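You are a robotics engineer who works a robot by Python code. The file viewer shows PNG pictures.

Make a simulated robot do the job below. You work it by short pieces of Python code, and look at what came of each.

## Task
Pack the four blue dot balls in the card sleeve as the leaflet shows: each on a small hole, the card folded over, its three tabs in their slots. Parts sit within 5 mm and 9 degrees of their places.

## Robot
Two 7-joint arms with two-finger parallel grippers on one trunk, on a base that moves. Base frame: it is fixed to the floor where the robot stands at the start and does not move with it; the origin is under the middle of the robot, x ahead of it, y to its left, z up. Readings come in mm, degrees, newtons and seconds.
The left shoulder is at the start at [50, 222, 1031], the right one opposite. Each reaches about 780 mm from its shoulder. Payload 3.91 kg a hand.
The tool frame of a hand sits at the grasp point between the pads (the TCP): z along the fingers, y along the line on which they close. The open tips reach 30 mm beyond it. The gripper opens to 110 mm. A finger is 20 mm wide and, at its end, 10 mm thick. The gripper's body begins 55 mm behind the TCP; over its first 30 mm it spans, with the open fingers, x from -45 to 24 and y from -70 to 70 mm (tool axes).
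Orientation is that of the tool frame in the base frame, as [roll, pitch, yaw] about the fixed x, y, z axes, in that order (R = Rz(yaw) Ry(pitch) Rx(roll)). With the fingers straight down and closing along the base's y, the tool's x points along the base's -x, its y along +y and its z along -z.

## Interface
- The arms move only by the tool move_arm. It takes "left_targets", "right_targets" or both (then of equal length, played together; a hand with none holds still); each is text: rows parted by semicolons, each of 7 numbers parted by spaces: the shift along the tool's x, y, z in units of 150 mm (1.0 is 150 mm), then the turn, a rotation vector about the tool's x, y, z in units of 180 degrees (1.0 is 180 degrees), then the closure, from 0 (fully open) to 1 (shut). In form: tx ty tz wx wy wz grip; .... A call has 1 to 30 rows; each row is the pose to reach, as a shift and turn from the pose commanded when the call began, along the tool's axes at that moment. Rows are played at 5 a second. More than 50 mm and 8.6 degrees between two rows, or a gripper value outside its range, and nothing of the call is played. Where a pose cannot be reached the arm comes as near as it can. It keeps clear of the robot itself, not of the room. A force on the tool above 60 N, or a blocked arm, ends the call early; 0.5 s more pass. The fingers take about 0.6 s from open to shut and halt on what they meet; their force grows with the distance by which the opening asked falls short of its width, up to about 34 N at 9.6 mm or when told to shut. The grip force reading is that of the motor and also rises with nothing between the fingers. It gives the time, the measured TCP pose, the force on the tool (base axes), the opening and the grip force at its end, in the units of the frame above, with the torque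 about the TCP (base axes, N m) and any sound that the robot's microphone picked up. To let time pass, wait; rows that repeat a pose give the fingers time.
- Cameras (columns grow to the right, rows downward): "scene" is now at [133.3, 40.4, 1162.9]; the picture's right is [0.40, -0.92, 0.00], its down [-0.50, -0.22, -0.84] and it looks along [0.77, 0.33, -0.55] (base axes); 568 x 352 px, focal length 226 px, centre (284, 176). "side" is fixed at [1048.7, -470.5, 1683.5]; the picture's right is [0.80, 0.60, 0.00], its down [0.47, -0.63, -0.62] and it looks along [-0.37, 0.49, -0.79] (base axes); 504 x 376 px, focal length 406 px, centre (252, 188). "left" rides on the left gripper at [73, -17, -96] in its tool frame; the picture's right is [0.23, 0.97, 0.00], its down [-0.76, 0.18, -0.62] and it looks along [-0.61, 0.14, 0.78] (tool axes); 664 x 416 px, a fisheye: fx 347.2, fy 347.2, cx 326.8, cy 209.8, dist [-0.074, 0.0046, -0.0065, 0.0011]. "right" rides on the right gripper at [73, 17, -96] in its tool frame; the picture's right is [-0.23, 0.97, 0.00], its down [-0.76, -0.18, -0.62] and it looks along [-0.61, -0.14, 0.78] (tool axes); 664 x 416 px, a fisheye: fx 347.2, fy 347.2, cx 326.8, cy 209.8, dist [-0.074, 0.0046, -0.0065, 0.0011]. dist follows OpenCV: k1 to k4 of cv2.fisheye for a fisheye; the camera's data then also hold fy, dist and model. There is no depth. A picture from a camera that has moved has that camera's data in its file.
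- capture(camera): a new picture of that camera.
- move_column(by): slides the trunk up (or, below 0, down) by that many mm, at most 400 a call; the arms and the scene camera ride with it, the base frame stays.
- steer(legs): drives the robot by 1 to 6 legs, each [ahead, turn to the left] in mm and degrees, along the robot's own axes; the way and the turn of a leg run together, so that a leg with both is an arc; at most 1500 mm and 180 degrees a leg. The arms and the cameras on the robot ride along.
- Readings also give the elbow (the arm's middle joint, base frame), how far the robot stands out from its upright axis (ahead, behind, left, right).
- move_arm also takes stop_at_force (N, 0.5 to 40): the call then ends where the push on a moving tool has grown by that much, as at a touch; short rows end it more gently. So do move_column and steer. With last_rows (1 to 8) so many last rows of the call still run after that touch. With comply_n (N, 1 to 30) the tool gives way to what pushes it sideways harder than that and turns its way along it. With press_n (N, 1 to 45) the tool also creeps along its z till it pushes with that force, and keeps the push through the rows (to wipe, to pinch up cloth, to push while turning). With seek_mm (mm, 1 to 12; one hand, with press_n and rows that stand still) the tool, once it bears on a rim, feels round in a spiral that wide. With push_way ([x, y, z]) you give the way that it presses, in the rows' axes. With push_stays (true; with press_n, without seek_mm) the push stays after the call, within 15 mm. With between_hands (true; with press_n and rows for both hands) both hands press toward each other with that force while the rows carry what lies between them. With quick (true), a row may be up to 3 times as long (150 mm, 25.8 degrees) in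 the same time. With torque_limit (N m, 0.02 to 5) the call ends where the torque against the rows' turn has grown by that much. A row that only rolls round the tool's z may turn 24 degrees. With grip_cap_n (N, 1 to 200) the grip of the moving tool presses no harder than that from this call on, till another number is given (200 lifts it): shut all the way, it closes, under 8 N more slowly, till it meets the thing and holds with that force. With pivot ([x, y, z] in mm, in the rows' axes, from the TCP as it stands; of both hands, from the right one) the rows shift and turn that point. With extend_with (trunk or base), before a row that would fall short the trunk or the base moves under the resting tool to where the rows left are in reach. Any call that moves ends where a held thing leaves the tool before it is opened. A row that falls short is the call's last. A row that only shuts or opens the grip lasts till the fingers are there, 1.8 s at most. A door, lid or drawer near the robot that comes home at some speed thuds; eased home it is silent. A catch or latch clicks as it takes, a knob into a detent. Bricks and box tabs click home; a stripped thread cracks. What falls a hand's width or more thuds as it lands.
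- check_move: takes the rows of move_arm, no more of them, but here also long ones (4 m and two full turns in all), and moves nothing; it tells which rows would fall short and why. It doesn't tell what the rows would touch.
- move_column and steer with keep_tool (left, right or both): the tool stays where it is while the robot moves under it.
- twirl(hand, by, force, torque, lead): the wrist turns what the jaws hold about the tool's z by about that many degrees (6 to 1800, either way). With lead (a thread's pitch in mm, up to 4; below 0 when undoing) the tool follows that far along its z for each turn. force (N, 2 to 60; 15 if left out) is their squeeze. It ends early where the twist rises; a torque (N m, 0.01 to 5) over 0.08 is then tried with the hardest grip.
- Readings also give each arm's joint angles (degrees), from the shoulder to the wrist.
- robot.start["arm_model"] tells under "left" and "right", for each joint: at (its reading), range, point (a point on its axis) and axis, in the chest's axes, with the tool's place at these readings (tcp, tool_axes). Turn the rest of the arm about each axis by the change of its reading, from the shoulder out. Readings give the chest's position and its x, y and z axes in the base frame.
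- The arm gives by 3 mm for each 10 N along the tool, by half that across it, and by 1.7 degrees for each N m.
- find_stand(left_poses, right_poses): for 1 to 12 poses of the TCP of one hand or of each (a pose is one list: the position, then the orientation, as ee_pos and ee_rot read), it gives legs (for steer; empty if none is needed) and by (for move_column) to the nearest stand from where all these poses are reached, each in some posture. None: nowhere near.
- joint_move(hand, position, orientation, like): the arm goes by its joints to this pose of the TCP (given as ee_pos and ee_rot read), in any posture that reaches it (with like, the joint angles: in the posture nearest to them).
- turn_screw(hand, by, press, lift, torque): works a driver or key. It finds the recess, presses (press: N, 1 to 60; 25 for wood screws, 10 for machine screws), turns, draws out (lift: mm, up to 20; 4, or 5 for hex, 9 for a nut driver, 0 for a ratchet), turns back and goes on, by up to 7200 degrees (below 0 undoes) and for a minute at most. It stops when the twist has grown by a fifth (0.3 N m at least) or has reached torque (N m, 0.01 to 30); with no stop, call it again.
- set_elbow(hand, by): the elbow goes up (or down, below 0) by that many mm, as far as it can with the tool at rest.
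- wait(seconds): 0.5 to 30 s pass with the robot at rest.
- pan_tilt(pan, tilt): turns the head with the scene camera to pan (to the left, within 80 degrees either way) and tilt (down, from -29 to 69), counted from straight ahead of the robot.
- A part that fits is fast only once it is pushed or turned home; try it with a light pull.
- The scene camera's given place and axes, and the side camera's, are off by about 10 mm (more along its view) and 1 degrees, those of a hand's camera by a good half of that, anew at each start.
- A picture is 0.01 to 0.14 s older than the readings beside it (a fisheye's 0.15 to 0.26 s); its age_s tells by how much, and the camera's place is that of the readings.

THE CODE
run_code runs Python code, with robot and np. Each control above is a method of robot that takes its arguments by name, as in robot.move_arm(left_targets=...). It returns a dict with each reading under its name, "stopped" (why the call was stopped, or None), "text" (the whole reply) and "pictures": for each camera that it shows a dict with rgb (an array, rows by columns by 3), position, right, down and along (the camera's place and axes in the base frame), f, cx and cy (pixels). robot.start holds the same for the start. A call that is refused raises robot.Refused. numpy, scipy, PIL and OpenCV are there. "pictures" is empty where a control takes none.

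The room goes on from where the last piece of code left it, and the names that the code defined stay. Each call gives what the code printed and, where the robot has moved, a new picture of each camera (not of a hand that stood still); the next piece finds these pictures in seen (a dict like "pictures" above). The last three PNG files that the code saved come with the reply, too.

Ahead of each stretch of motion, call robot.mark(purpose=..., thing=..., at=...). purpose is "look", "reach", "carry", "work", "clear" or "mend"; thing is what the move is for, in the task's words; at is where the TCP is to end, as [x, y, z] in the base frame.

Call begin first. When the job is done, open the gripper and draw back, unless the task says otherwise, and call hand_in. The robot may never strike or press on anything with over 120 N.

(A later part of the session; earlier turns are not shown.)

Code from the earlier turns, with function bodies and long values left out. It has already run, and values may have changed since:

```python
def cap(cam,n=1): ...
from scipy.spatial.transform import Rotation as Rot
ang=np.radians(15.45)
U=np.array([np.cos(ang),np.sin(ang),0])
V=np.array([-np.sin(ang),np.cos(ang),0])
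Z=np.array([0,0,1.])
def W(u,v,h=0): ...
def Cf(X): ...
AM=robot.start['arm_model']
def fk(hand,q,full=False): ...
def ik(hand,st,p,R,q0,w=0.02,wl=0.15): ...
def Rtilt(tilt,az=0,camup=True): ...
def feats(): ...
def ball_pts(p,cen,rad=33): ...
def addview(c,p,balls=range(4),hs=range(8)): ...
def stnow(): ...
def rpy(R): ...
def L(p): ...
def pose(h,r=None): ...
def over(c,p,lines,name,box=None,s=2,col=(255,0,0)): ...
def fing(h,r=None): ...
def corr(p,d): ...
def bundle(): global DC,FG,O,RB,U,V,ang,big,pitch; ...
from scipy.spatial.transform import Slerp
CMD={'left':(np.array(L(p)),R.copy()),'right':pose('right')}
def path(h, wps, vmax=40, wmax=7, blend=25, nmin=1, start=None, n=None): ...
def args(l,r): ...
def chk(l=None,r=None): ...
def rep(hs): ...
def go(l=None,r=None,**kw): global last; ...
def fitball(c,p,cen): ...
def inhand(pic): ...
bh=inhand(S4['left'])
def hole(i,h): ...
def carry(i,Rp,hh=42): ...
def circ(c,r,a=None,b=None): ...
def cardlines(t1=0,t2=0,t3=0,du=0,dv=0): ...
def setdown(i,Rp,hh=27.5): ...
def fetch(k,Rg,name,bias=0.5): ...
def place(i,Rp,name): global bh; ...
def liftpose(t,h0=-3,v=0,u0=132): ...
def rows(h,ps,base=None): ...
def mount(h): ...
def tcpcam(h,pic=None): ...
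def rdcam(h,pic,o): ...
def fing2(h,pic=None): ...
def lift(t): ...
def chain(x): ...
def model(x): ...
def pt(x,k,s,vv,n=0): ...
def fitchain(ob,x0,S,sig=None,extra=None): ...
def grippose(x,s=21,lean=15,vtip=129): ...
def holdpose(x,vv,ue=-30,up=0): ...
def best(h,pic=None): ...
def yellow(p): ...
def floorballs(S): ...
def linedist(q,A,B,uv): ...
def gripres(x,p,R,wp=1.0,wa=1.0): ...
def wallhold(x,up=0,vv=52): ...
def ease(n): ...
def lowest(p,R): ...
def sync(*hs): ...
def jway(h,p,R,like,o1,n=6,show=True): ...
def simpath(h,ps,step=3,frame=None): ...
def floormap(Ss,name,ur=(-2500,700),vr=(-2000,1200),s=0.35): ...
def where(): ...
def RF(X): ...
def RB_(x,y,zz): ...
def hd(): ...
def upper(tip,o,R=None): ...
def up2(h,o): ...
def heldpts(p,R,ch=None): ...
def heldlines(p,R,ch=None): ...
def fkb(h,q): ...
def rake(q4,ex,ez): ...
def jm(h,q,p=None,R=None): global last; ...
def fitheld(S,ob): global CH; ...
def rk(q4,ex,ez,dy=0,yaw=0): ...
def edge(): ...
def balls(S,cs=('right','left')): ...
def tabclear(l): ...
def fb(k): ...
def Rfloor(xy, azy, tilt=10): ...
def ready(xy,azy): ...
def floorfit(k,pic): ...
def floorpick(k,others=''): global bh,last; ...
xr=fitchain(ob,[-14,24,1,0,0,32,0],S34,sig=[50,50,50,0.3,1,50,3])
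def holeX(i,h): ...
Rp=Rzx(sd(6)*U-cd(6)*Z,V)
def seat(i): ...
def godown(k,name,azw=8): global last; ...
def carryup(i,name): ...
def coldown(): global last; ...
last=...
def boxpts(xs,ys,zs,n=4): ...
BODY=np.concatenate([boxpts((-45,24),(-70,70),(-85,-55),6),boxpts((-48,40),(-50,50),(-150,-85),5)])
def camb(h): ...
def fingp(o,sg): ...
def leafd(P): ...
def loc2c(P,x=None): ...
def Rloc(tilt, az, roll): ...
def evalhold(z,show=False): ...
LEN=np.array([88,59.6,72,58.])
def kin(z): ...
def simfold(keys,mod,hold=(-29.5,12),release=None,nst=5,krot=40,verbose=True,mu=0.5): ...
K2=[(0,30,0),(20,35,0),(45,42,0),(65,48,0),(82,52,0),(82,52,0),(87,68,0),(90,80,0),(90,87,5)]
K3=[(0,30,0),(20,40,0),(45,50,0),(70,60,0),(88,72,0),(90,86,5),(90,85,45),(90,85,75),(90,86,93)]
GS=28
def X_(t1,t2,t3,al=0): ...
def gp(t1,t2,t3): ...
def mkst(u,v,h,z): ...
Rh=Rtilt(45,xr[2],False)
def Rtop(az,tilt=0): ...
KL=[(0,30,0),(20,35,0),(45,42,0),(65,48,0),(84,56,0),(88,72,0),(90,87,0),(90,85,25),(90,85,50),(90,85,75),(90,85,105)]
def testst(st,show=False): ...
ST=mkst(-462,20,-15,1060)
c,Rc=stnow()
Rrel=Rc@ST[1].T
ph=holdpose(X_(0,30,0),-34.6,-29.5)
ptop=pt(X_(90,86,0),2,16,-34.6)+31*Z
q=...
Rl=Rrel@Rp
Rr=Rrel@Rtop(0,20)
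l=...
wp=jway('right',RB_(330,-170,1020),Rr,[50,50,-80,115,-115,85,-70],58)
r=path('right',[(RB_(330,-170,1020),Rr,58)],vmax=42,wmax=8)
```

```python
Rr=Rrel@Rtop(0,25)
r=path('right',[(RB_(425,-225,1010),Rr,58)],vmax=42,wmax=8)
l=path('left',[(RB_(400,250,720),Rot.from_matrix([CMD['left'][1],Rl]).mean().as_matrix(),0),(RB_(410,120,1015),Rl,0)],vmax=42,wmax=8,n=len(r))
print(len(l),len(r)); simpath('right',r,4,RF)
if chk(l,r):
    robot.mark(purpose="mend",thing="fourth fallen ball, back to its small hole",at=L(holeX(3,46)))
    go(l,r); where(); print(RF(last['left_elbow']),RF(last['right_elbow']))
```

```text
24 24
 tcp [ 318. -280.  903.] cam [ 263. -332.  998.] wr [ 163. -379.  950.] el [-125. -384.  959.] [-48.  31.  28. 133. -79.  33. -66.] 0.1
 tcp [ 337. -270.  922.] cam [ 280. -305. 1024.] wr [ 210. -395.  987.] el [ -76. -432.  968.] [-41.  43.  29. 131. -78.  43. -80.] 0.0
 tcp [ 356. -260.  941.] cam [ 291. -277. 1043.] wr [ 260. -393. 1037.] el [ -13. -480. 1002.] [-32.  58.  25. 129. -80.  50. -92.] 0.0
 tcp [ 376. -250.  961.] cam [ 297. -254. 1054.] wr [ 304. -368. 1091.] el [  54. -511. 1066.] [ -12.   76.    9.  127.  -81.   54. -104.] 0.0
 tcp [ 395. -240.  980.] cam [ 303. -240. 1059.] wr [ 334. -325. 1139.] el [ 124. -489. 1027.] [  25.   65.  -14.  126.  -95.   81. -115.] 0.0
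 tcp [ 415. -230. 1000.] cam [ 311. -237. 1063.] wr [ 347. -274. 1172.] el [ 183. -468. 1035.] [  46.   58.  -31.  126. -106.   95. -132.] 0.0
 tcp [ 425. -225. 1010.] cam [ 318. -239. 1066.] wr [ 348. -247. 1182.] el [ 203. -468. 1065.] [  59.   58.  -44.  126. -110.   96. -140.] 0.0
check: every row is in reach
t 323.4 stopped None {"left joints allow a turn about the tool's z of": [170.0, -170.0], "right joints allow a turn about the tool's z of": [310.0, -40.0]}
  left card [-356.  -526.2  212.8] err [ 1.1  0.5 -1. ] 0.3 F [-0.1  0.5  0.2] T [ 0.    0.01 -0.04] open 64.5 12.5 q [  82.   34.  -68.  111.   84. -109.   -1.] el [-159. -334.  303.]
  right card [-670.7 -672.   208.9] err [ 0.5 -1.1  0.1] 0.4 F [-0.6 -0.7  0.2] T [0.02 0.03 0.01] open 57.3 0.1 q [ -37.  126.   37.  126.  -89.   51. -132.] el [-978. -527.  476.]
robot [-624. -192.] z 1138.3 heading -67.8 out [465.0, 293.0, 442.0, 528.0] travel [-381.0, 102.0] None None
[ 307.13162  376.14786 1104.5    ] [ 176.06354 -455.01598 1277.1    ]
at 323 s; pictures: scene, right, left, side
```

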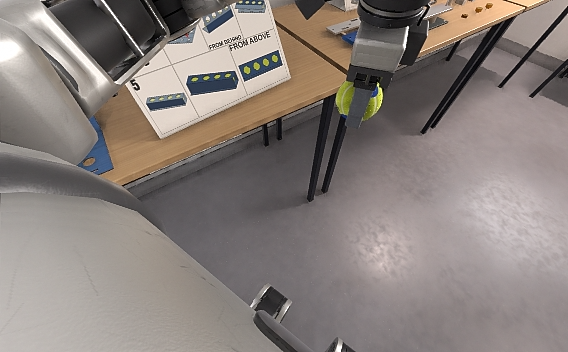

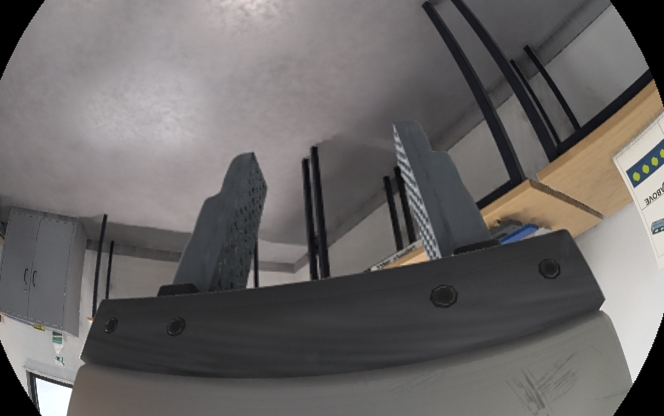

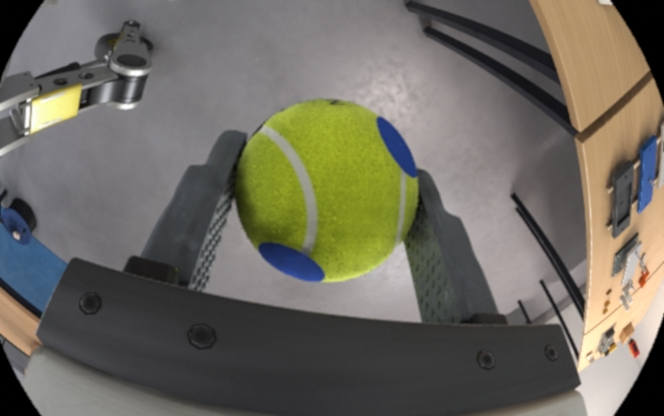

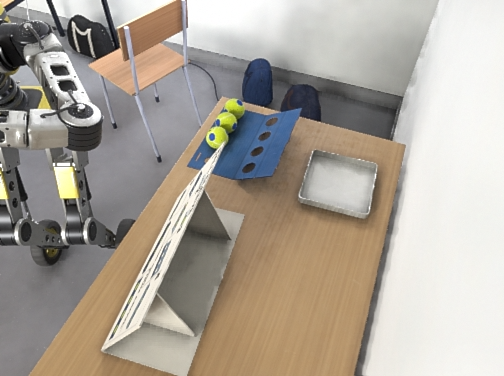

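```python
c,Rc=stnow(); d=Cf(ST[0])[:2]-Cf(c)[:2]; h1=np.degrees(np.arctan2(d[1],d[0])); print(d,h1)
last=robot.steer(legs=[[0,float(h1-hd())],[float(np.linalg.norm(d)),0]]); where()
if not last['stopped']:
    last=robot.steer(legs=[[0,float(-15-hd())]]); where()
    b=RF(holeX(1.5,40))-RF(cap('scene')['position']); print(b, np.degrees(np.arctan2(b[1],b[0])), np.degrees(np.arctan2(-b[2]-78,np.hypot(b[0],b[1]))))
    sync('left','right'); rep(['left','right'])
```

```text
[161.63127639 212.21720241] 52.70596433009867
robot [-459.   28.] z 1138.1 heading 53.2 out [465.0, 293.0, 441.0, 528.0] travel [-380.0, 102.0] None None
robot [-458.   29.] z 1138.1 heading -14.6 out [466.0, 293.0, 441.0, 529.0] travel [-380.0, 102.0] None None
[ 322.48904146   64.39665519 -392.3070681 ] 11.292651041359154 43.704159369676056
t 334.0 stopped None {}
  left card [-30.2  42.  212.6] err [-0.7  0.3  0.3] 0.0 F [ 0.3 -0.3 -0.3] T [-0.   -0.01  0.02] open 64.5 12.5 q [  82.   34.  -68.  111.   84. -109.   -1.] el [-70. 312. 308.]
  right card [-103.8 -296.9  208.7] err [0.4 0.5 0.1] 0.1 F [ 0.3 -1.  -1.2] T [ 0.02 -0.02  0.01] open 57.3 0.0 q [ -36.  126.   36.  126.  -89.   51. -132.] el [-407. -458.  476.]
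at 334 s; pictures: scene, right, left, side
```

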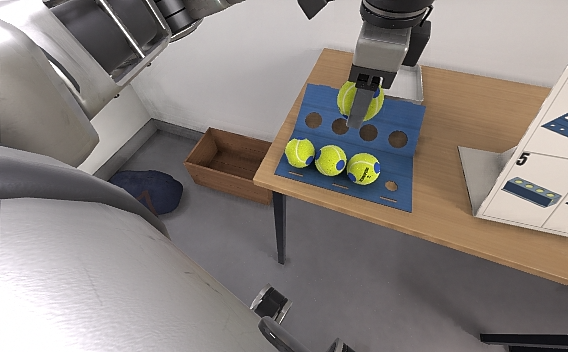

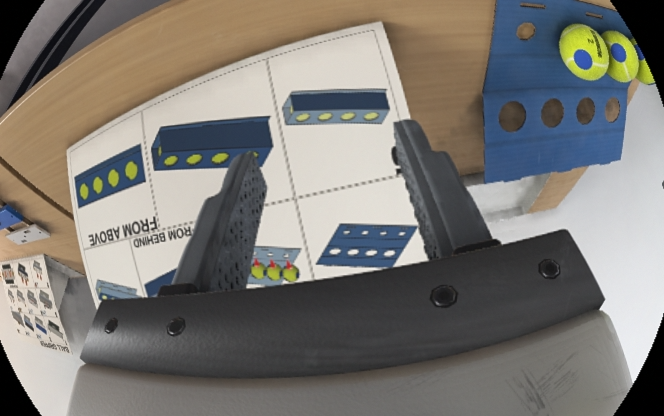

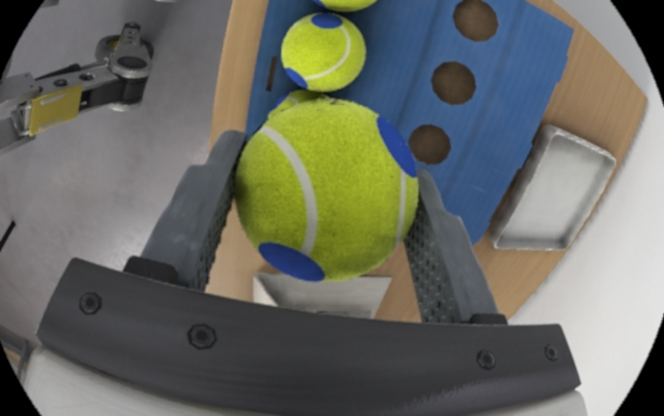

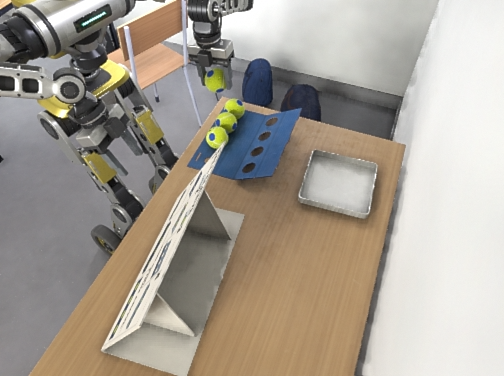

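```python
last=robot.move_column(by=-75); where(); sync('left','right'); rep(['left','right'])
S={c:cap(c,2) for c in ('scene','left','right')}
hl=[circ(holeX(i,0),11,U,V) for i in range(4)]
over('right',S['right'],model(xr)+hl,'a.png',box=(440,0,664,280),s=3)
over('scene',S['scene'],model(xr)+hl,'b.png',box=(240,20,460,220),s=4)
over('left',S['left'],model(xr)+hl,'c.png',s=1.5)
for c in ('right','scene'):
    try: cc,n=fitball(c,S[c],holeX(2,31)); print(c,(Cf(cc)-Cf(holeX(2,31))).round(1),n)
    except Exception as e: print(e)
```

```text
robot [-459.   29.] z 1062.8 heading -14.6 out [466.0, 293.0, 441.0, 529.0] travel [-305.0, 177.0] None None
t 335.5 stopped None {}
  left card [-29.1  41.8 139.2] err [0.4 0.5 0.2] 0.0 F [-0.  -0.5 -0.3] T [-0.03  0.01 -0.02] open 64.5 12.7 q [  82.   34.  -68.  111.   84. -109.   -1.] el [-69. 310. 233.]
  right card [-103.4 -296.7  134. ] err [0.2 0.  0.3] 0.1 F [-0.4  0.   0.4] T [-0.04 -0.01 -0.01] open 57.3 0.0 q [ -36.  126.   36.  126.  -89.   51. -132.] el [-407. -456.  398.]
right [-4.  -4.8  1.5] 37
scene [-6.   0.9  5.5] 29
at 335 s; pictures: scene, right, left, side, a.png, b.png, c.png
```

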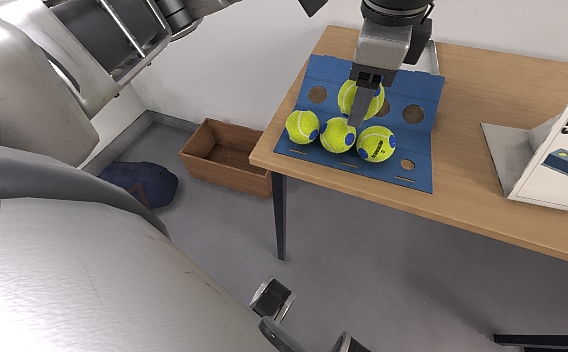

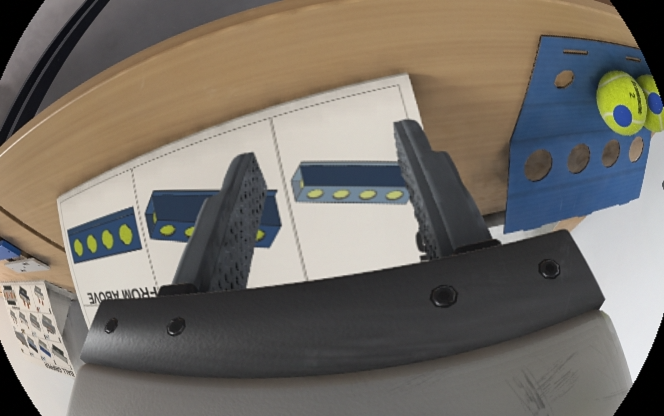

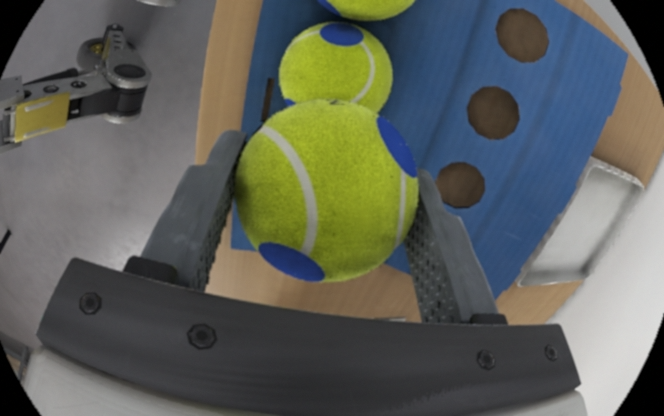

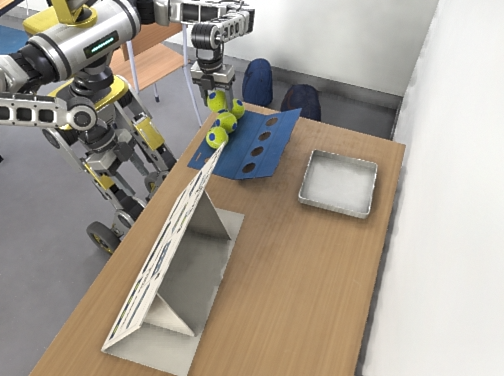

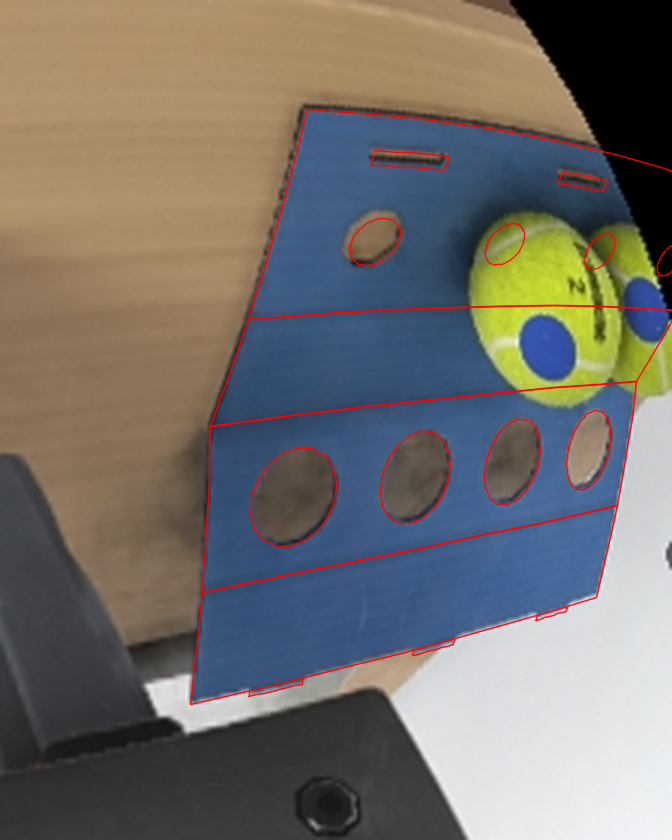

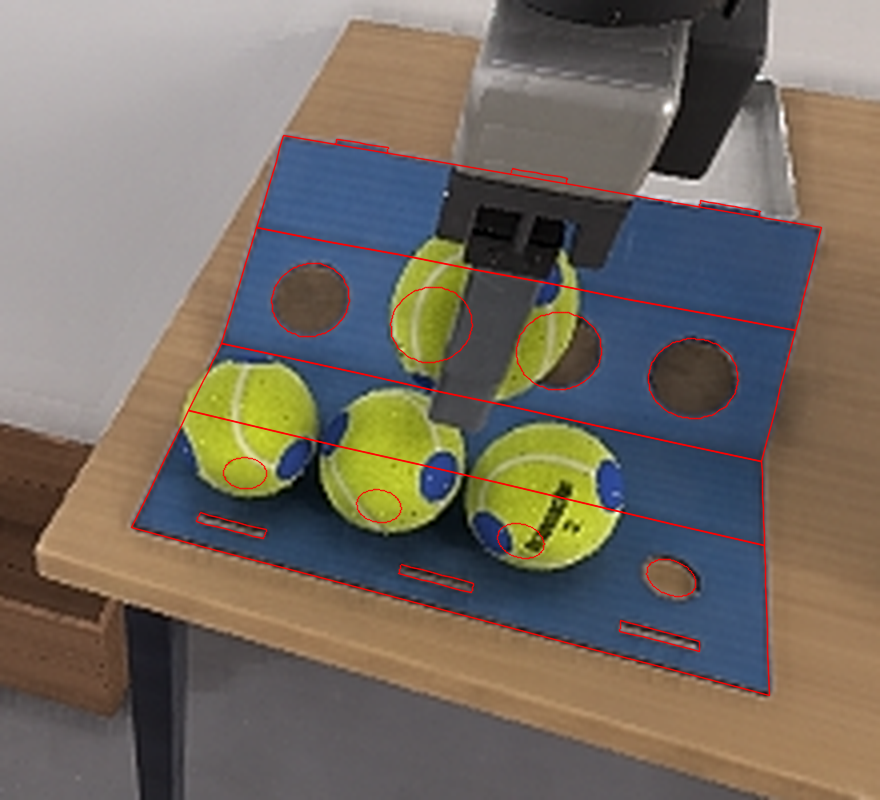

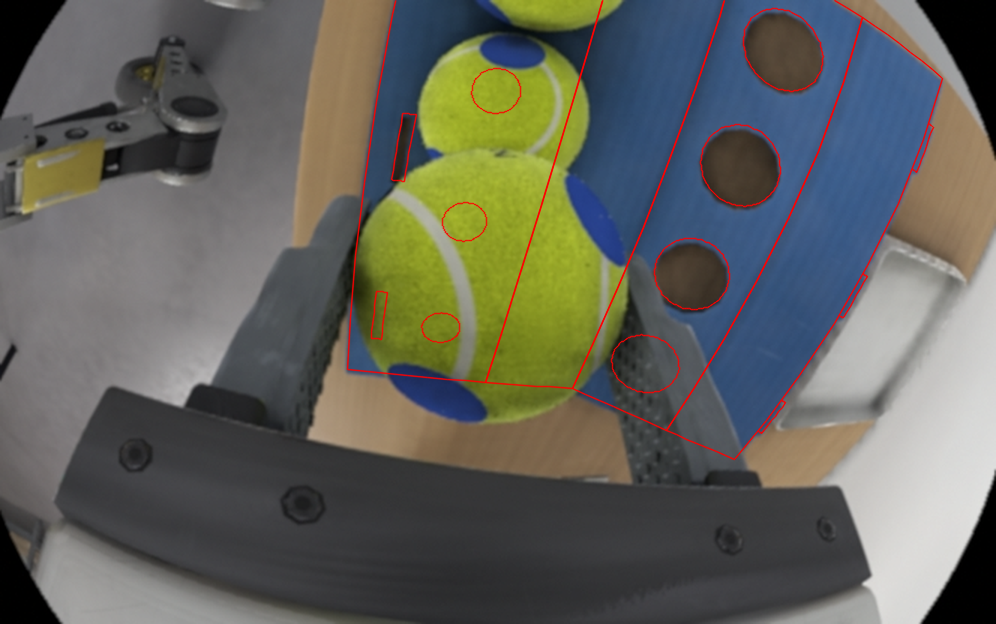

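```python
sync('left'); p0,R0=CMD['left']; b=np.array([bh[0],0,bh[2]]); tgt=holeX(3,42)-Rp@b-1.5*V
l=path('left',[(tgt+75*Z-6*V,Rp,0),(tgt,Rp,0)],vmax=36)
simpath('left',l,2)
if chk(l):
    robot.mark(purpose="mend",thing="fourth fallen ball, back to its small hole",at=L(tgt-11*Z))
    go(l)
    if not last['stopped']: print(seat(3))
```

```text
tcp [-29.  33. 139.] cam [-56. 105. 233.] wr [-48.  32. 328.] el [-71. 317. 295.] [ 97.  35. -86. 109.  93. -96.  -1.] 0.0
 tcp [-22. -25. 136.] cam [-49.  47. 230.] wr [-42. -26. 325.] el [-60. 261. 298.] [ 97.  24. -87.  99.  92. -95.   0.] 0.0
 tcp [-16. -77. 121.] cam [-43.  -4. 214.] wr [-36. -77. 310.] el [-58. 210. 292.] [ 96.  14. -88.  89.  90. -93.  -1.] 0.0
 tcp [-15. -78.  67.] cam [-42.  -5. 161.] wr [-35. -78. 256.] el [-57. 210. 265.] [ 91.  14. -92.  89.  85. -88.  -0.] 0.0
 tcp [-15. -77.  58.] cam [-42.  -4. 152.] wr [-35. -77. 247.] el [-57. 210. 261.] [ 90.  14. -93.  90.  84. -87.  -0.] 0.0
check: every row is in reach
t 337.5 stopped None {"left joints allow a turn about the tool's z of": [170.0, -180.0]}
  left card [-14.9 -75.6  57.8] err [ 0.   1.6 -0.6] 0.2 F [-0.1 -0.6 -0.5] T [-0.03  0.02 -0.01] open 64.5 12.7 q [ 85.  15. -86.  90.  79. -93.  -0.] el [-58. 210. 235.]
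t 338.9 stopped None {"left joints allow a turn about the tool's z of": [170.0, -180.0]}
  left card [-16.3 -75.9  44.8] err [-0.9 -0.5 -0.1] 0.5 F [ 1.4 -0.3  1.5] T [-0.01 -0.05 -0.04] open 64.5 12.7 q [ 84.  15. -87.  90.  78. -91.  -1.] el [-58. 212. 229.]
ball at [-0.5 -0.5 27.9]
t 339.5 stopped None {'left_mean force': [0.49, 0.41, 0.34], 'right_mean force': [0.04, 0.07, -0.23], "left joints allow a turn about the tool's z of": [170.0, -180.0]}
  left card [-17.5 -76.1  44.5] err [-2.  -1.  -0.4] 0.5 F [0.  0.5 0.3] T [ 0.02  0.02 -0.02] open 81.7 0.1 q [ 83.  14. -87.  90.  78. -91.  -1.] el [-57. 208. 228.]
moved in hand by [-2.5  1.2  3.9]
True
at 340 s; pictures: scene, left, side
```

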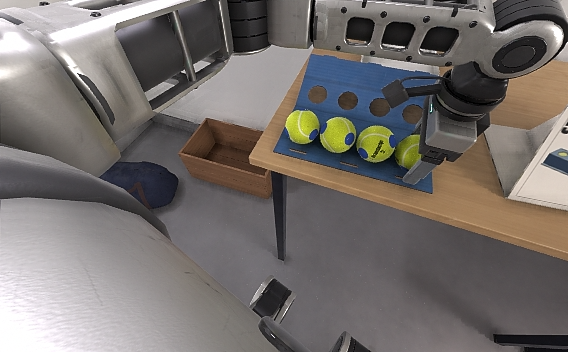

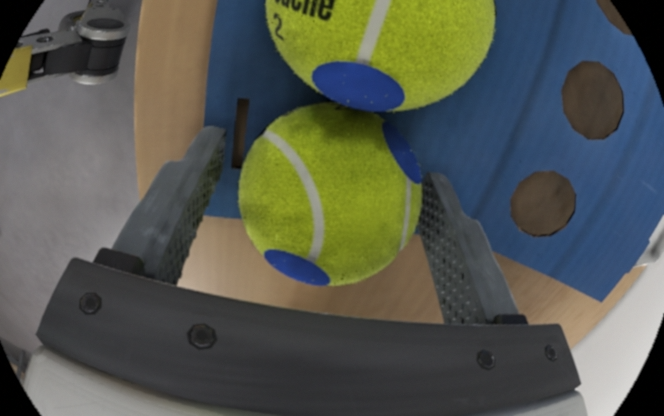

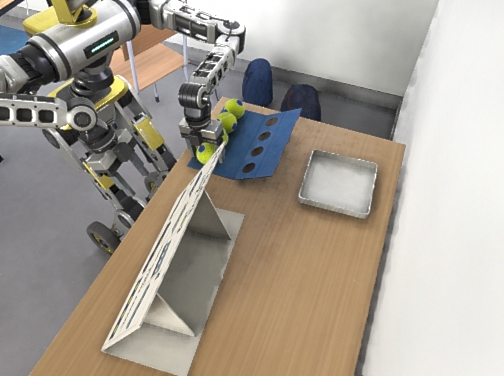

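```python
def jw(h,q0,p,R,like,o0,o1,n=8):
    q1,e,el=ik(h,stnow(),p,R,np.array(like,float)); c,Rc=stnow(); wp=[]; print(h,np.round(q0),'->',q1.round(),round(e,1))
    for t in np.linspace(0,1,n+1)[1:-1]:
        a,b=fk(h,q0+(q1-q0)*t); wp.append((Rc@a+c,Rc@b,o0+(o1-o0)*t))
    return wp+[(p,R,o1)]
def handpts(h,p,R,o): return np.concatenate([fingp(o,1),fingp(o,-1),BODY,camb(h)])@R.T+p
def carddist(P,x,ks=(0,1,2,3)):
    Ps,E,v=chain(x); d=1e9
    for k in ks:
        Q=P-Ps[k]; a=np.clip(Q@E[k],0,LEN[k]+(3.3 if k==3 else 0)); b=np.clip(Q@v,-146,146)
        d=min(d,np.linalg.norm(Q-a[:,None]*E[k]-b[:,None]*v,axis=1).min())
    return d-1.25
def balldist(P): return min(np.linalg.norm(P-holeX(i,31),axis=1).min() for i in range(4))-33
sync('left','right'); p0,R0=CMD['left']
pg,Rg=gp(0,30,0); pre=pg-60*Rg[:,2]
qa,e,el=ik('left',stnow(),p0+90*Z,R0,np.array(last['left_joint angles']))
wp=jw('left',qa,pre+25*Z,Rg,[51,56,-74,60,12,65,118],82,30)
l=path('left',[(p0+90*Z,R0,82)]+wp[:-1]+[(pre,Rg,30)],vmax=44,wmax=8)
print(len(l))
for p,R,o in l[::2]+[l[-1]]:
    P=handpts('left',p,R,o); Pc=np.array([Cf(a) for a in P]); m=(Pc[:,1]<215)&(Pc[:,0]>-105)
    print(Cf(p).round(),(np.array([U,V,Z])@R[:,2]).round(2),round(carddist(P,xr)),round(balldist(P)),Pc[m,2].min().round() if m.any() else None)
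simpath('left',l,2)
ph=holdpose(xr,-34.6,-29.5)
r=path('right',[(ph-70*Rh[:,2]+15*Z,Rh,58)],vmax=30,wmax=6); print(len(r)); simpath('right',r,3)
r=[(*CMD['right'],58)]*(len(l)-len(r))+r
chk(l,r)
```

```text
left [ 96.  14. -86.  89.  90. -95.  -1.] -> [ 51.  61. -74.  55.  12.  74. 122.] 0.0
25
[-17. -77.  56.] [ 0.11 -0.   -0.99] 20 7 21.0
[-13. -78. 123.] [ 0.11 -0.02 -0.99] 86 34 87.0
[ 21. -88. 127.] [ 0.15 -0.17 -0.97] 89 28 90.0
[ 59. -98. 120.] [ 0.23 -0.32 -0.92] 68 42 85.0
[103. -96. 118.] [ 0.32 -0.45 -0.83] 44 60 87.0
[148. -89. 118.] [ 0.43 -0.55 -0.72] 21 53 84.0
[193. -66. 120.] [ 0.54 -0.62 -0.57] 32 65 79.0
[232. -31. 123.] [ 0.65 -0.66 -0.39] 28 78 62.0
[262.  21. 125.] [ 0.71 -0.68 -0.18] 1 89 47.0
[263.  92. 119.] [ 0.68 -0.74  0.04] -1 87 30.0
[225. 164. 100.] [ 0.53 -0.84  0.15] 2 82 7.0
[171. 219.  62.] [ 0.35 -0.93  0.15] 15 99 32.0
[141. 247.  38.] [ 0.25 -0.96  0.13] 40 132 50.0
[141. 247.  38.] [ 0.25 -0.96  0.13] 40 132 50.0
 tcp [-17. -77.  56.] cam [-44.  -4. 150.] wr [-38. -77. 245.] el [-58. 211. 235.] [ 85.  14. -86.  90.  79. -92.  -1.] 0.0
 tcp [-13. -78. 123.] cam [-41.  -3. 215.] wr [-34. -74. 312.] el [-57. 212. 278.] [ 93.  15. -84.  89.  86. -95.  -0.] 0.0
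 tcp [ 21. -88. 127.] cam [-24.  -5. 204.] wr [ -8. -56. 312.] el [-56. 225. 269.] [ 91.  17. -82.  87.  83. -88.   5.] 0.0
 tcp [ 59. -98. 120.] cam [ -3. -12. 179.] wr [ 17. -37. 295.] el [-56. 239. 252.] [ 88.  20. -80.  85.  77. -78.  13.] 0.0
 tcp [103. -96. 118.] cam [ 24. -13. 158.] wr [ 42. -11. 277.] el [-58. 257. 234.] [ 84.  23. -78.  83.  72. -67.  20.] 0.0
 tcp [148. -89. 118.] cam [ 53. -15. 138.] wr [ 66.  15. 254.] el [-62. 271. 215.] [ 79.  26. -75.  81.  66. -56.  28.] 0.0
 tcp [193. -66. 120.] cam [ 87.  -5. 121.] wr [ 89.  51. 228.] el [-70. 290. 193.] [ 74.  29. -71.  78.  60. -44.  34.] 0.0
 tcp [232. -31. 123.] cam [121.  15. 107.] wr [110.  94. 196.] el [-81. 309. 170.] [ 68.  32. -65.  75.  57. -30.  39.] 0.0
 tcp [262.  21. 125.] cam [149.  53.  92.] wr [127. 151. 158.] el [-94. 337. 161.] [ 64.  38. -65.  71.  70. -11.  33.] 0.0
 tcp [263.  92. 119.] cam [154. 119.  74.] wr [135. 231. 112.] el [-100.  375.  199.] [ 74.  47. -92.  67.  53.  23.  73.] 0.0
 tcp [225. 164. 100.] cam [121. 204.  51.] wr [125. 322.  71.] el [-120.  405.  199.] [  72.   53. -100.   62.   44.   49.   92.] 0.0
 tcp [171. 219.  62.] cam [ 73. 280.  23.] wr [105. 395.  35.] el [-135.  422.  193.] [  69.   57. -107.   55.   37.   70.  106.] 0.0
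 tcp [141. 247.  38.] cam [ 49. 319.   5.] wr [ 95. 429.  14.] el [-138.  422.  184.] [  66.   57. -109.   49.   34.   81.  111.] 0.0
 tcp [141. 247.  38.] cam [ 49. 319.   5.] wr [ 95. 429.  14.] el [-138.  422.  184.] [  66.   57. -109.   49.   34.   81.  111.] 0.0
12
 tcp [-104. -288.  133.] cam [-211. -274.  188.] wr [-185. -290.  304.] el [-402. -453.  403.] [ -37.  127.   37.  127.  -90.   51. -130.] 0.0
 tcp [-105. -210.  122.] cam [-217. -195.  167.] wr [-203. -212.  285.] el [-346. -437.  394.] [ -50.  135.   52.  134. -107.   55. -103.] 0.1
 tcp [-107. -124.  110.] cam [-223. -110.  143.] wr [-221. -127.  262.] el [-270. -401.  360.] [ -66.  147.   68.  137. -121.   68.  -83.] 4.6
 tcp [-108.  -39.   98.] cam [-227.  -25.  119.] wr [-237.  -42.  237.] el [-270. -401.  359.] [ -66.  147.   66.  139. -131.   57.  -78.] 65.7
 tcp [-108.   -9.   94.] cam [-228.    5.  110.] wr [-243.  -12.  228.] el [-270. -401.  359.] [ -66.  147.   66.  140. -134.   53.  -76.] 88.3
check: right hand would fall short: row 20, 21, 22, 23, 24, 25 (row 20: joint 1, 2 at its end (1 is at the shoulder); short by 6.0 mm and 0.0 degrees; another posture of the arm reaches the last pose; with extend_with the robot looks for a place from which the rows are in reach)
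at 340 s; pictures: scene, side
```

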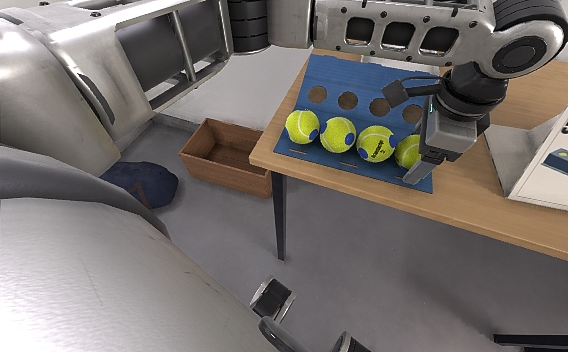

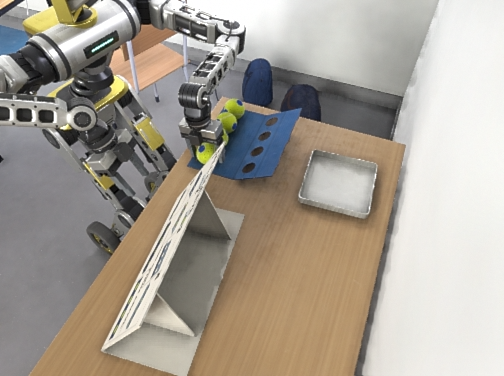

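```python
def show(h,ps,st=2,x=None):
    x=xr if x is None else x
    for p,R,o in ps[::st]+[ps[-1]]:
        P=handpts(h,p,R,o); Pc=(P-W(0,0,0))@np.array([U,V,Z]).T; m=(Pc[:,1]<215)&(Pc[:,0]>-105)
        print(' ',Cf(p).round(),(np.array([U,V,Z])@R[:,2]).round(2),'card',round(carddist(P,x)),'ball',round(balldist(P)),'table',Pc[m,2].min().round() if m.any() else None,'leaf',round(leafd(Pc).min()),'wr',RF(p-190*R[:,2]).round())
def jvia(h,qs,os,n=4):
    c,Rc=stnow(); wp=[]
    for (qa,oa),(qb,ob) in zip(zip(qs[:-1],os[:-1]),zip(qs[1:],os[1:])):
        for t in np.linspace(0,1,n+1)[1:]:
            a,b=fk(h,np.array(qa)+(np.array(qb)-np.array(qa))*t); wp.append((Rc@a+c,Rc@b,oa+(ob-oa)*t))
    return wp
qe,e,el=ik('left',stnow(),pre+15*Z,Rg,np.array([51,56,-74,60,12,65,118.]))
qm=np.array([78,52,-80,82,42,-10,60.])
wp=jvia('left',[qa,qm,qe],[82,56,30])
l=path('left',[(p0+90*Z,R0,82)]+wp[:-1]+[(pre,Rg,30)],vmax=46,wmax=8.3); print(len(l)); show('left',l); simpath('left',l,2)
pr=ph-70*Rh[:,2]+15*Z
wr=jw('right',np.array(last['right_joint angles']),pr+10*Z,Rh,[92,5,-102,124,-139,91,-73],58,58)
r=path('right',wr[:-1]+[(pr,Rh,58)],vmax=40,wmax=7); print(len(r)); show('right',r); simpath('right',r,2)
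chk(None,r)
```

```text
25
  [-17. -77.  56.] [ 0.11 -0.   -0.99] card 20 ball 7 table 21.0 leaf 105 wr [ 434.    4. 1047.]
  [-11. -77. 124.] [ 0.11 -0.02 -0.99] card 87 ball 34 table 88.0 leaf 108 wr [ 437.    9. 1114.]
  [ 28. -78. 132.] [ 0.18 -0.17 -0.97] card 93 ball 29 table 94.0 leaf 122 wr [ 456.   42. 1117.]
  [ 73. -77. 131.] [ 0.28 -0.31 -0.91] card 72 ball 48 table 94.0 leaf 114 wr [ 474.   75. 1105.]
  [121. -61. 137.] [ 0.41 -0.43 -0.81] card 54 ball 75 table 103.0 leaf 116 wr [ 488.  118. 1092.]
  [169. -39. 146.] [ 0.54 -0.51 -0.67] card 53 ball 77 table 119.0 leaf 141 wr [ 501.  161. 1075.]
  [214.   2. 161.] [ 0.66 -0.56 -0.49] card 73 ball 95 table 108.0 leaf 194 wr [ 508.  215. 1056.]
  [247.  60. 180.] [ 0.76 -0.6  -0.27] card 49 ball 111 table 101.0 leaf 266 wr [ 508.  281. 1033.]
  [263. 114. 181.] [ 0.76 -0.65 -0.06] card 25 ball 112 table 86.0 leaf 325 wr [506. 346. 995.]
  [253. 151. 152.] [ 0.67 -0.74  0.08] card 1 ball 100 table 50.0 leaf 365 wr [500. 402. 938.]
  [218. 190. 112.] [ 0.51 -0.85  0.14] card 31 ball 96 table 20.0 leaf 400 wr [479. 457. 887.]
  [169. 227.  65.] [ 0.34 -0.93  0.13] card 20 ball 106 table 39.0 leaf 435 wr [450. 504. 841.]
  [141. 247.  38.] [ 0.25 -0.96  0.13] card 40 ball 132 table 50.0 leaf 455 wr [435. 527. 815.]
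  [141. 247.  38.] [ 0.25 -0.96  0.13] card 40 ball 132 table 50.0 leaf 455 wr [435. 527. 815.]
 tcp [-17. -77.  56.] cam [-44.  -4. 150.] wr [-38. -77. 245.] el [-58. 211. 235.] [ 85.  14. -86.  90.  79. -92.  -1.] 0.0
 tcp [-11. -77. 124.] cam [-41.  -2. 216.] wr [-33. -72. 313.] el [-57. 213. 278.] [ 93.  15. -84.  89.  86. -95.  -0.] 0.0
 tcp [ 28. -78. 132.] cam [-19.   5. 208.] wr [ -6. -45. 316.] el [-56. 236. 272.] [ 92.  19. -82.  88.  82. -88.   5.] 0.0
 tcp [ 73. -77. 131.] cam [  6.   8. 187.] wr [ 19. -18. 304.] el [-57. 257. 257.] [ 88.  23. -80.  88.  75. -78.  12.] 0.0
 tcp [121. -61. 137.] cam [ 36.  20. 171.] wr [ 44.  20. 291.] el [-61. 285. 242.] [ 85.  29. -77.  87.  69. -67.  19.] 0.0
 tcp [169. -39. 146.] cam [ 70.  32. 157.] wr [ 67.  58. 274.] el [-68. 309. 225.] [ 81.  33. -74.  86.  62. -56.  27.] 0.0
 tcp [214.   2. 161.] cam [106.  58. 148.] wr [ 88. 109. 255.] el [-81. 339. 207.] [ 75.  39. -69.  85.  55. -43.  33.] 0.0
 tcp [247.  60. 180.] cam [139. 101. 143.] wr [104. 173. 232.] el [-101.  372.  190.] [ 69.  46. -63.  84.  53. -27.  37.] 0.0
 tcp [263. 114. 181.] cam [158. 143. 128.] wr [118. 236. 193.] el [-123.  391.  161.] [ 58.  49. -52.  79.  86. -12.   6.] 0.1
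 tcp [253. 151. 152.] cam [150. 182.  95.] wr [126. 292. 137.] el [-150.  356.   83.] [ 39.  36. -16.  71. 116. -33. -36.] 0.0
 tcp [218. 190. 112.] cam [117. 233.  60.] wr [120. 351.  86.] el [-168.  362.   68.] [ 33.  36.  -7.  63. 129. -54. -42.] 0.0
 tcp [169. 227.  65.] cam [ 72. 289.  25.] wr [104. 404.  40.] el [-182.  380.   68.] [ 29.  39.  -6.  55. 136. -73. -40.] 0.0
 tcp [141. 247.  38.] cam [ 49. 319.   5.] wr [ 95. 429.  14.] el [-185.  385.   70.] [ 28.  41.  -7.  49. 138. -83. -38.] 0.0
 tcp [141. 247.  38.] cam [ 49. 319.   5.] wr [ 95. 429.  14.] el [-185.  385.   70.] [ 28.  41.  -7.  49. 138. -83. -38.] 0.0
right [ -36.  126.   36.  126.  -89.   51. -132.] -> [  95.    7.  -98.  128. -134.   94.  -73.] 0.0
22
  [-107. -304.  134.] [ 0.42 -0.   -0.91] card 181 ball 184 table 102.0 leaf 110 wr [ 346. -255. 1107.]
  [-125. -356.  134.] [ 0.45 -0.05 -0.89] card 227 ball 237 table 109.0 leaf 124 wr [ 335. -300. 1105.]
  [-145. -396.  122.] [ 0.45 -0.07 -0.89] card 263 ball 276 table None leaf 134 wr [ 324. -341. 1092.]
  [-155. -400.   92.] [ 0.46 -0.01 -0.89] card 261 ball 279 table None leaf 128 wr [ 316. -359. 1062.]
  [-139. -351.   61.] [ 0.47  0.11 -0.88] card 203 ball 223 table 49.0 leaf 97 wr [ 324. -330. 1029.]
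  [-114. -278.   53.] [ 0.46  0.22 -0.86] card 126 ball 144 table 39.0 leaf 68 wr [ 336. -272. 1018.]
  [ -95. -203.   62.] [ 0.45  0.27 -0.85] card 65 ball 70 table 17.0 leaf 71 wr [ 340. -204. 1024.]
  [ -89. -128.   78.] [ 0.46  0.27 -0.85] card 49 ball 26 table 32.0 leaf 104 wr [ 326. -130. 1040.]
  [-94. -67.  92.] [ 0.51  0.2  -0.84] card 56 ball 37 table 50.0 leaf 150 wr [ 292.  -62. 1052.]
  [-102.  -31.   96.] [ 0.6   0.11 -0.79] card 65 ball 43 table 60.0 leaf 185 wr [ 255.  -17. 1048.]
  [-107.  -12.   94.] [ 0.69  0.03 -0.72] card 69 ball 51 table 65.0 leaf 202 wr [ 224.   10. 1032.]
  [-108.   -9.   94.] [ 0.71  0.02 -0.71] card 70 ball 52 table 66.0 leaf 205 wr [ 219.   14. 1030.]
 tcp [-107. -304.  134.] cam [-213. -287.  190.] wr [-187. -304.  306.] el [-414. -459.  396.] [ -36.  124.   36.  126.  -89.   52. -131.] 0.0
 tcp [-125. -356.  134.] cam [-227. -319.  188.] wr [-210. -346.  304.] el [-459. -479.  363.] [ -29.  113.   30.  127.  -94.   57. -127.] 0.0
 tcp [-145. -396.  122.] cam [-239. -342.  177.] wr [-231. -382.  290.] el [-497. -491.  311.] [ -26.  100.   27.  126.  -99.   64. -122.] 0.0
 tcp [-155. -400.   92.] cam [-240. -340.  155.] wr [-243. -397.  261.] el [-515. -493.  274.] [ -27.   93.   25.  127. -102.   63. -115.] 0.0
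 tcp [-139. -351.   61.] cam [-222. -298.  134.] wr [-228. -372.  228.] el [-477. -493.  310.] [ -40.  103.   27.  127. -100.   46. -100.] 0.0
 tcp [-114. -278.   53.] cam [-199. -236.  129.] wr [-202. -319.  217.] el [-399. -471.  363.] [ -47.  122.   28.  128. -103.   31.  -83.] 0.0
 tcp [ -95. -203.   62.] cam [-186. -171.  136.] wr [-181. -254.  223.] el [-337. -440.  380.] [ -53.  135.   38.  128. -108.   29.  -70.] 0.1
 tcp [ -89. -128.   78.] cam [-187. -103.  146.] wr [-176. -178.  239.] el [-286. -403.  384.] [ -59.  146.   51.  128. -113.   38.  -63.] 0.1
 tcp [-94. -67.  92.] cam [-201.  -47.  146.] wr [-191. -105.  251.] el [-270. -401.  359.] [ -66.  147.   64.  132. -117.   48.  -68.] 27.8
 tcp [-102.  -31.   96.] cam [-216.  -13.  133.] wr [-216.  -52.  247.] el [-270. -401.  359.] [ -66.  147.   66.  136. -125.   50.  -72.] 61.0
 tcp [-107.  -12.   94.] cam [-227.    3.  113.] wr [-239.  -17.  231.] el [-270. -401.  359.] [ -66.  147.   66.  139. -133.   52.  -76.] 84.6
 tcp [-108.   -9.   94.] cam [-228.    5.  110.] wr [-243.  -12.  228.] el [-270. -401.  359.] [ -66.  147.   66.  140. -134.   53.  -76.] 88.3
check: right hand would fall short: row 16, 17, 18, 19, 20, 21, 22 (row 16: joint 1, 2 at its end (1 is at the shoulder); short by 8.0 mm and 1.0 degrees; another posture of the arm reaches the last pose; with extend_with the robot looks for a place from which the rows are in reach)
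at 340 s; pictures: scene, side
```

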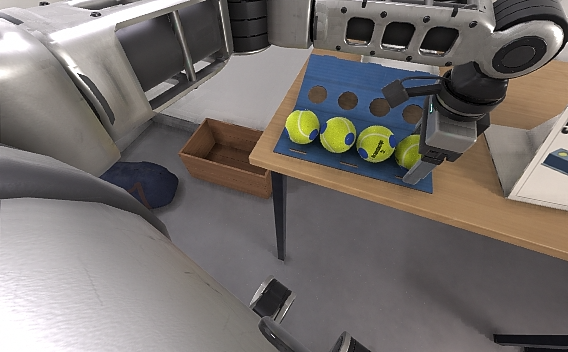

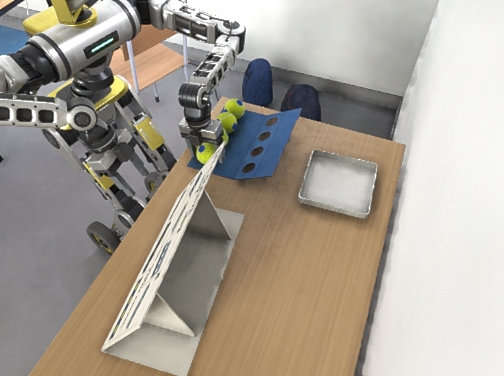

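```python
wp=jw('left',qa,pre+105*Z+15*V,Rg,[60,60,-84,58,22,78,118],82,30)
l=path('left',[(p0+90*Z,R0,82)]+wp+[(pre,Rg,30)],vmax=46,wmax=8.3); print(len(l)); show('left',l); simpath('left',l,3)
ll=l[1:8:3]+l[8:22]+l[23::3]+[(*gp(*k),30) for k in KL[::2]]; print(len(ll)); chk(ll); chk(l)
pj=W(-125,-70,150); Rj=Rtop(0,38)
wr=jw('right',np.array(last['right_joint angles']),pj,Rj,[92,15,-95,124,-125,91,-80],58,58,n=12); show('right',wr,1)
```

```text
left [ 96.  14. -86.  89.  90. -95.  -1.] -> [ 66.  70. -85.  64.  16.  71. 127.] 0.0
26
  [-17. -77.  57.] [ 0.11 -0.   -0.99] card 21 ball 7 table 22.0 leaf 105 wr [ 434.    4. 1047.]
  [-11. -78. 125.] [ 0.11 -0.03 -0.99] card 88 ball 35 table 90.0 leaf 108 wr [ 438.    9. 1115.]
  [ 27. -85. 129.] [ 0.17 -0.18 -0.97] card 91 ball 29 table 92.0 leaf 116 wr [ 458.   37. 1115.]
  [ 69. -89. 126.] [ 0.26 -0.32 -0.91] card 69 ball 48 table 91.0 leaf 101 wr [ 477.   66. 1100.]
  [115. -82. 130.] [ 0.37 -0.45 -0.81] card 49 ball 67 table 99.0 leaf 96 wr [ 494.  102. 1085.]
  [162. -67. 136.] [ 0.49 -0.54 -0.68] card 37 ball 67 table 103.0 leaf 117 wr [ 509.  140. 1067.]
  [207. -39. 147.] [ 0.6  -0.61 -0.51] card 62 ball 87 table 98.0 leaf 163 wr [ 521.  185. 1045.]
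  [243.   5. 160.] [ 0.69 -0.66 -0.31] card 48 ball 103 table 91.0 leaf 219 wr [ 527.  241. 1020.]
  [262.  65. 173.] [ 0.71 -0.7  -0.08] card 35 ball 116 table 89.0 leaf 285 wr [525. 311. 989.]
  [246. 140. 176.] [ 0.61 -0.78  0.11] card 38 ball 108 table 80.0 leaf 349 wr [504. 399. 957.]
  [196. 210. 162.] [ 0.43 -0.89  0.16] card 73 ball 122 table 130.0 leaf 407 wr [467. 483. 933.]
  [146. 255. 129.] [ 0.26 -0.96  0.13] card 69 ball 148 table None leaf 452 wr [434. 535. 905.]
  [141. 249.  51.] [ 0.25 -0.96  0.13] card 39 ball 133 table None leaf 455 wr [434. 528. 828.]
  [141. 247.  38.] [ 0.25 -0.96  0.13] card 40 ball 132 table 50.0 leaf 455 wr [435. 527. 815.]
 tcp [-17. -77.  57.] cam [-44.  -4. 151.] wr [-38. -77. 246.] el [-58. 211. 235.] [ 85.  14. -86.  90.  79. -92.  -1.] 0.0
 tcp [  6. -81. 131.] cam [-32.  -1. 216.] wr [-20. -62. 319.] el [-56. 219. 267.] [ 90.  16. -80.  88.  83. -94.   2.] 0.0
 tcp [ 69. -89. 126.] cam [  1.  -5. 182.] wr [ 19. -27. 299.] el [-57. 245. 243.] [ 85.  21. -76.  86.  74. -80.  14.] 0.0
 tcp [139. -77. 132.] cam [ 46.  -2. 157.] wr [ 57.  18. 275.] el [-62. 274. 217.] [ 79.  26. -72.  83.  65. -64.  25.] 0.0
 tcp [207. -39. 147.] cam [ 98.  16. 141.] wr [ 92.  77. 244.] el [-75. 306. 187.] [ 72.  32. -64.  81.  57. -45.  35.] 0.0
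 tcp [256.  32. 167.] cam [143.  66. 134.] wr [121. 161. 204.] el [-97. 345. 162.] [ 63.  39. -56.  77.  65. -21.  33.] 0.0
 tcp [246. 140. 176.] cam [140. 172. 127.] wr [129. 289. 155.] el [-144.  334.   76.] [ 39.  31.  -8.  72. 108. -41. -22.] 0.0
 tcp [166. 239. 152.] cam [ 69. 302. 113.] wr [103. 416. 124.] el [-180.  387.   76.] [ 30.  41.   4.  66. 128. -73. -22.] 0.0
 tcp [141. 249.  51.] cam [ 49. 320.  19.] wr [ 95. 431.  27.] el [-186.  375.   61.] [ 27.  37.   2.  52. 129. -85. -33.] 0.0
 tcp [141. 247.  38.] cam [ 49. 319.   5.] wr [ 95. 429.  14.] el [-184.  371.   60.] [ 28.  36.   2.  49. 129. -86. -35.] 0.0
24
check: left hand would fall short: row 23, 24 (row 23: joint 6, 7 at its end (1 is at the shoulder); short by 8.0 mm and 32.0 degrees; another posture of the arm reaches the last pose; with extend_with the robot looks for a place from which the rows are in reach)
check: every row is in reach
right [ -36.  126.   36.  126.  -89.   51. -132.] -> [  98.   22.  -87.  135. -118.   93.  -83.] 0.1
  [-123. -353.  144.] [ 0.45 -0.06 -0.89] card 229 ball 237 table 118.0 leaf 127 wr [ 335. -295. 1114.]
  [-144. -387.  142.] [ 0.46 -0.08 -0.88] card 262 ball 272 table None leaf 143 wr [ 321. -331. 1111.]
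  [-157. -398.  130.] [ 0.47 -0.05 -0.88] card 271 ball 284 table None leaf 149 wr [ 310. -351. 1098.]
  [-159. -388.  115.] [ 0.49  0.01 -0.87] card 258 ball 273 table None leaf 143 wr [ 306. -355. 1082.]
  [-151. -361.  104.] [ 0.5   0.1  -0.86] card 227 ball 242 table None leaf 129 wr [ 309. -342. 1068.]
  [-136. -319.   99.] [ 0.5   0.18 -0.85] card 186 ball 197 table 89.0 leaf 113 wr [ 316. -313. 1061.]
  [-121. -269.  104.] [ 0.49  0.25 -0.83] card 144 ball 149 table 90.0 leaf 100 wr [ 323. -273. 1063.]
  [-110. -214.  114.] [ 0.48  0.29 -0.83] card 118 ball 108 table 73.0 leaf 105 wr [ 324. -225. 1073.]
  [-107. -163.  128.] [ 0.47  0.29 -0.83] card 110 ball 87 table 85.0 leaf 114 wr [ 315. -173. 1087.]
  [-112. -119.  139.] [ 0.49  0.24 -0.84] card 108 ball 86 table 100.0 leaf 139 wr [ 295. -123. 1100.]
  [-119.  -87.  146.] [ 0.53  0.14 -0.83] card 117 ball 93 table 113.0 leaf 163 wr [ 267.  -78. 1106.]
  [-125.  -70.  150.] [ 0.62  0.01 -0.79] card 128 ball 100 table 133.0 leaf 178 wr [ 235.  -44. 1101.]
  [-125.  -70.  150.] [ 0.62  0.01 -0.79] card 128 ball 100 table 133.0 leaf 178 wr [ 235.  -44. 1101.]
at 340 s; pictures: scene, side
```

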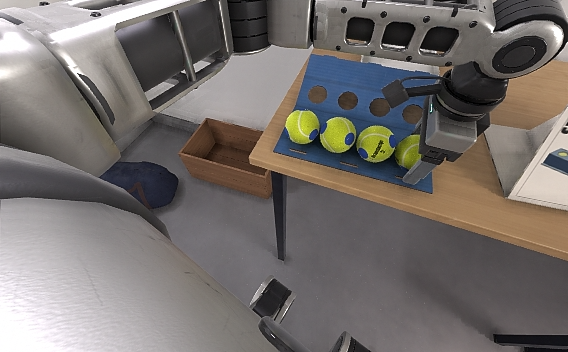

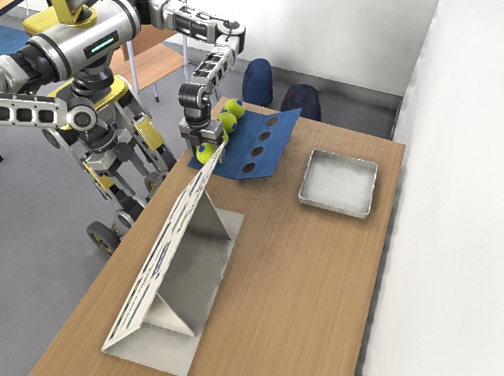

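```python
def clear(h,ps,x=None):
    x=xr if x is None else x; out=[]
    for p,R,o in ps:
        P=handpts(h,p,R,o); Pc=(P-W(0,0,0))@np.array([U,V,Z]).T; m=(Pc[:,1]<215)&(Pc[:,0]>-105)
        out.append((carddist(P,x),balldist(P),Pc[m,2].min() if m.any() else 999,leafd(Pc).min()))
    return np.min(out,0).round()
cands={}
for nm,qm in {'a':[85,50,-100,85,45,-10,58],'b':[90,60,-110,90,40,-10,55],'c':[95,65,-120,95,40,-10,50],'d':[85,70,-105,95,30,-15,50],'e':[90,62,-105,92,55,-15,45],'f':[100,60,-120,90,60,-10,45]}.items():
    wp=jvia('left',[qa,qm,qe],[82,56,30])
    l=path('left',[(p0+90*Z,R0,82)]+wp[:-1]+[(pre,Rg,30)],vmax=46,wmax=8.3); cands[nm]=l
    ll=l[1:6:2]+l[6:-3]+l[-1:]+[(*gp(*k),30) for k in KL[2::2]]
    print(nm,len(l),len(ll),clear('left',l[2:]),robot.check_move(**args(ll[-30:],None))['text'][:90])
Rm=Slerp([0,1],Rot.from_matrix([R0,Rg]))
for nm,(via,t) in {'g':(W(40,250,130),0.45),'h':(W(60,290,110),0.4),'i':(W(60,260,140),0.65),'j':(W(40,300,90),0.25)}.items():
    l=path('left',[(p0+90*Z,R0,82),(via,Rm(t).as_matrix(),50),(pre,Rg,30)],vmax=46,wmax=8.3); cands[nm]=l
    ll=l[1:6:2]+l[6:-3]+l[-1:]+[(*gp(*k),30) for k in KL[2::2]]
    print(nm,len(l),len(ll),clear('left',l[2:]),robot.check_move(**args(ll[-30:],None))['text'][:90])
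```

```text
a 23 23 [ -1.  18.   2. 109.] left hand would fall short: row 22, 23 (row 22: joint 6, 7 at its end (1 is at the shoulde
b 24 24 [ -1.  16.  -1. 110.] left hand would fall short: row 23, 24 (row 23: joint 6, 7 at its end (1 is at the shoulde
c 24 24 [ -1.  16.  -2. 111.] left hand would fall short: row 23, 24 (row 23: joint 6, 7 at its end (1 is at the shoulde
d 26 26 [ -1.  19.  18. 111.] left hand would fall short: row 25, 26 (row 25: joint 6, 7 at its end (1 is at the shoulde
e 24 24 [  4.  18.  21. 111.] left hand would fall short: row 23, 24 (row 23: joint 6, 7 at its end (1 is at the shoulde
f 24 24 [ -0.  17.  15. 111.] left hand would fall short: row 23, 24 (row 23: joint 6, 7 at its end (1 is at the shoulde
g 19 19 [ 39.  38.  50. 122.] left hand would fall short: row 18, 19 (row 18: joint 6, 7 at its end (1 is at the shoulde
h 21 21 [ 40.  28.  50. 120.] left hand would fall short: row 20, 21 (row 20: joint 6, 7 at its end (1 is at the shoulde
i 19 19 [ 39.  37.  50. 117.] left hand would fall short: row 18, 19 (row 18: joint 6, 7 at its end (1 is at the shoulde
j 23 23 [ 40.  15.  50. 121.] left hand would fall short: row 22, 23 (row 22: joint 6, 7 at its end (1 is at the shoulde
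at 340 s; pictures: scene, side
```

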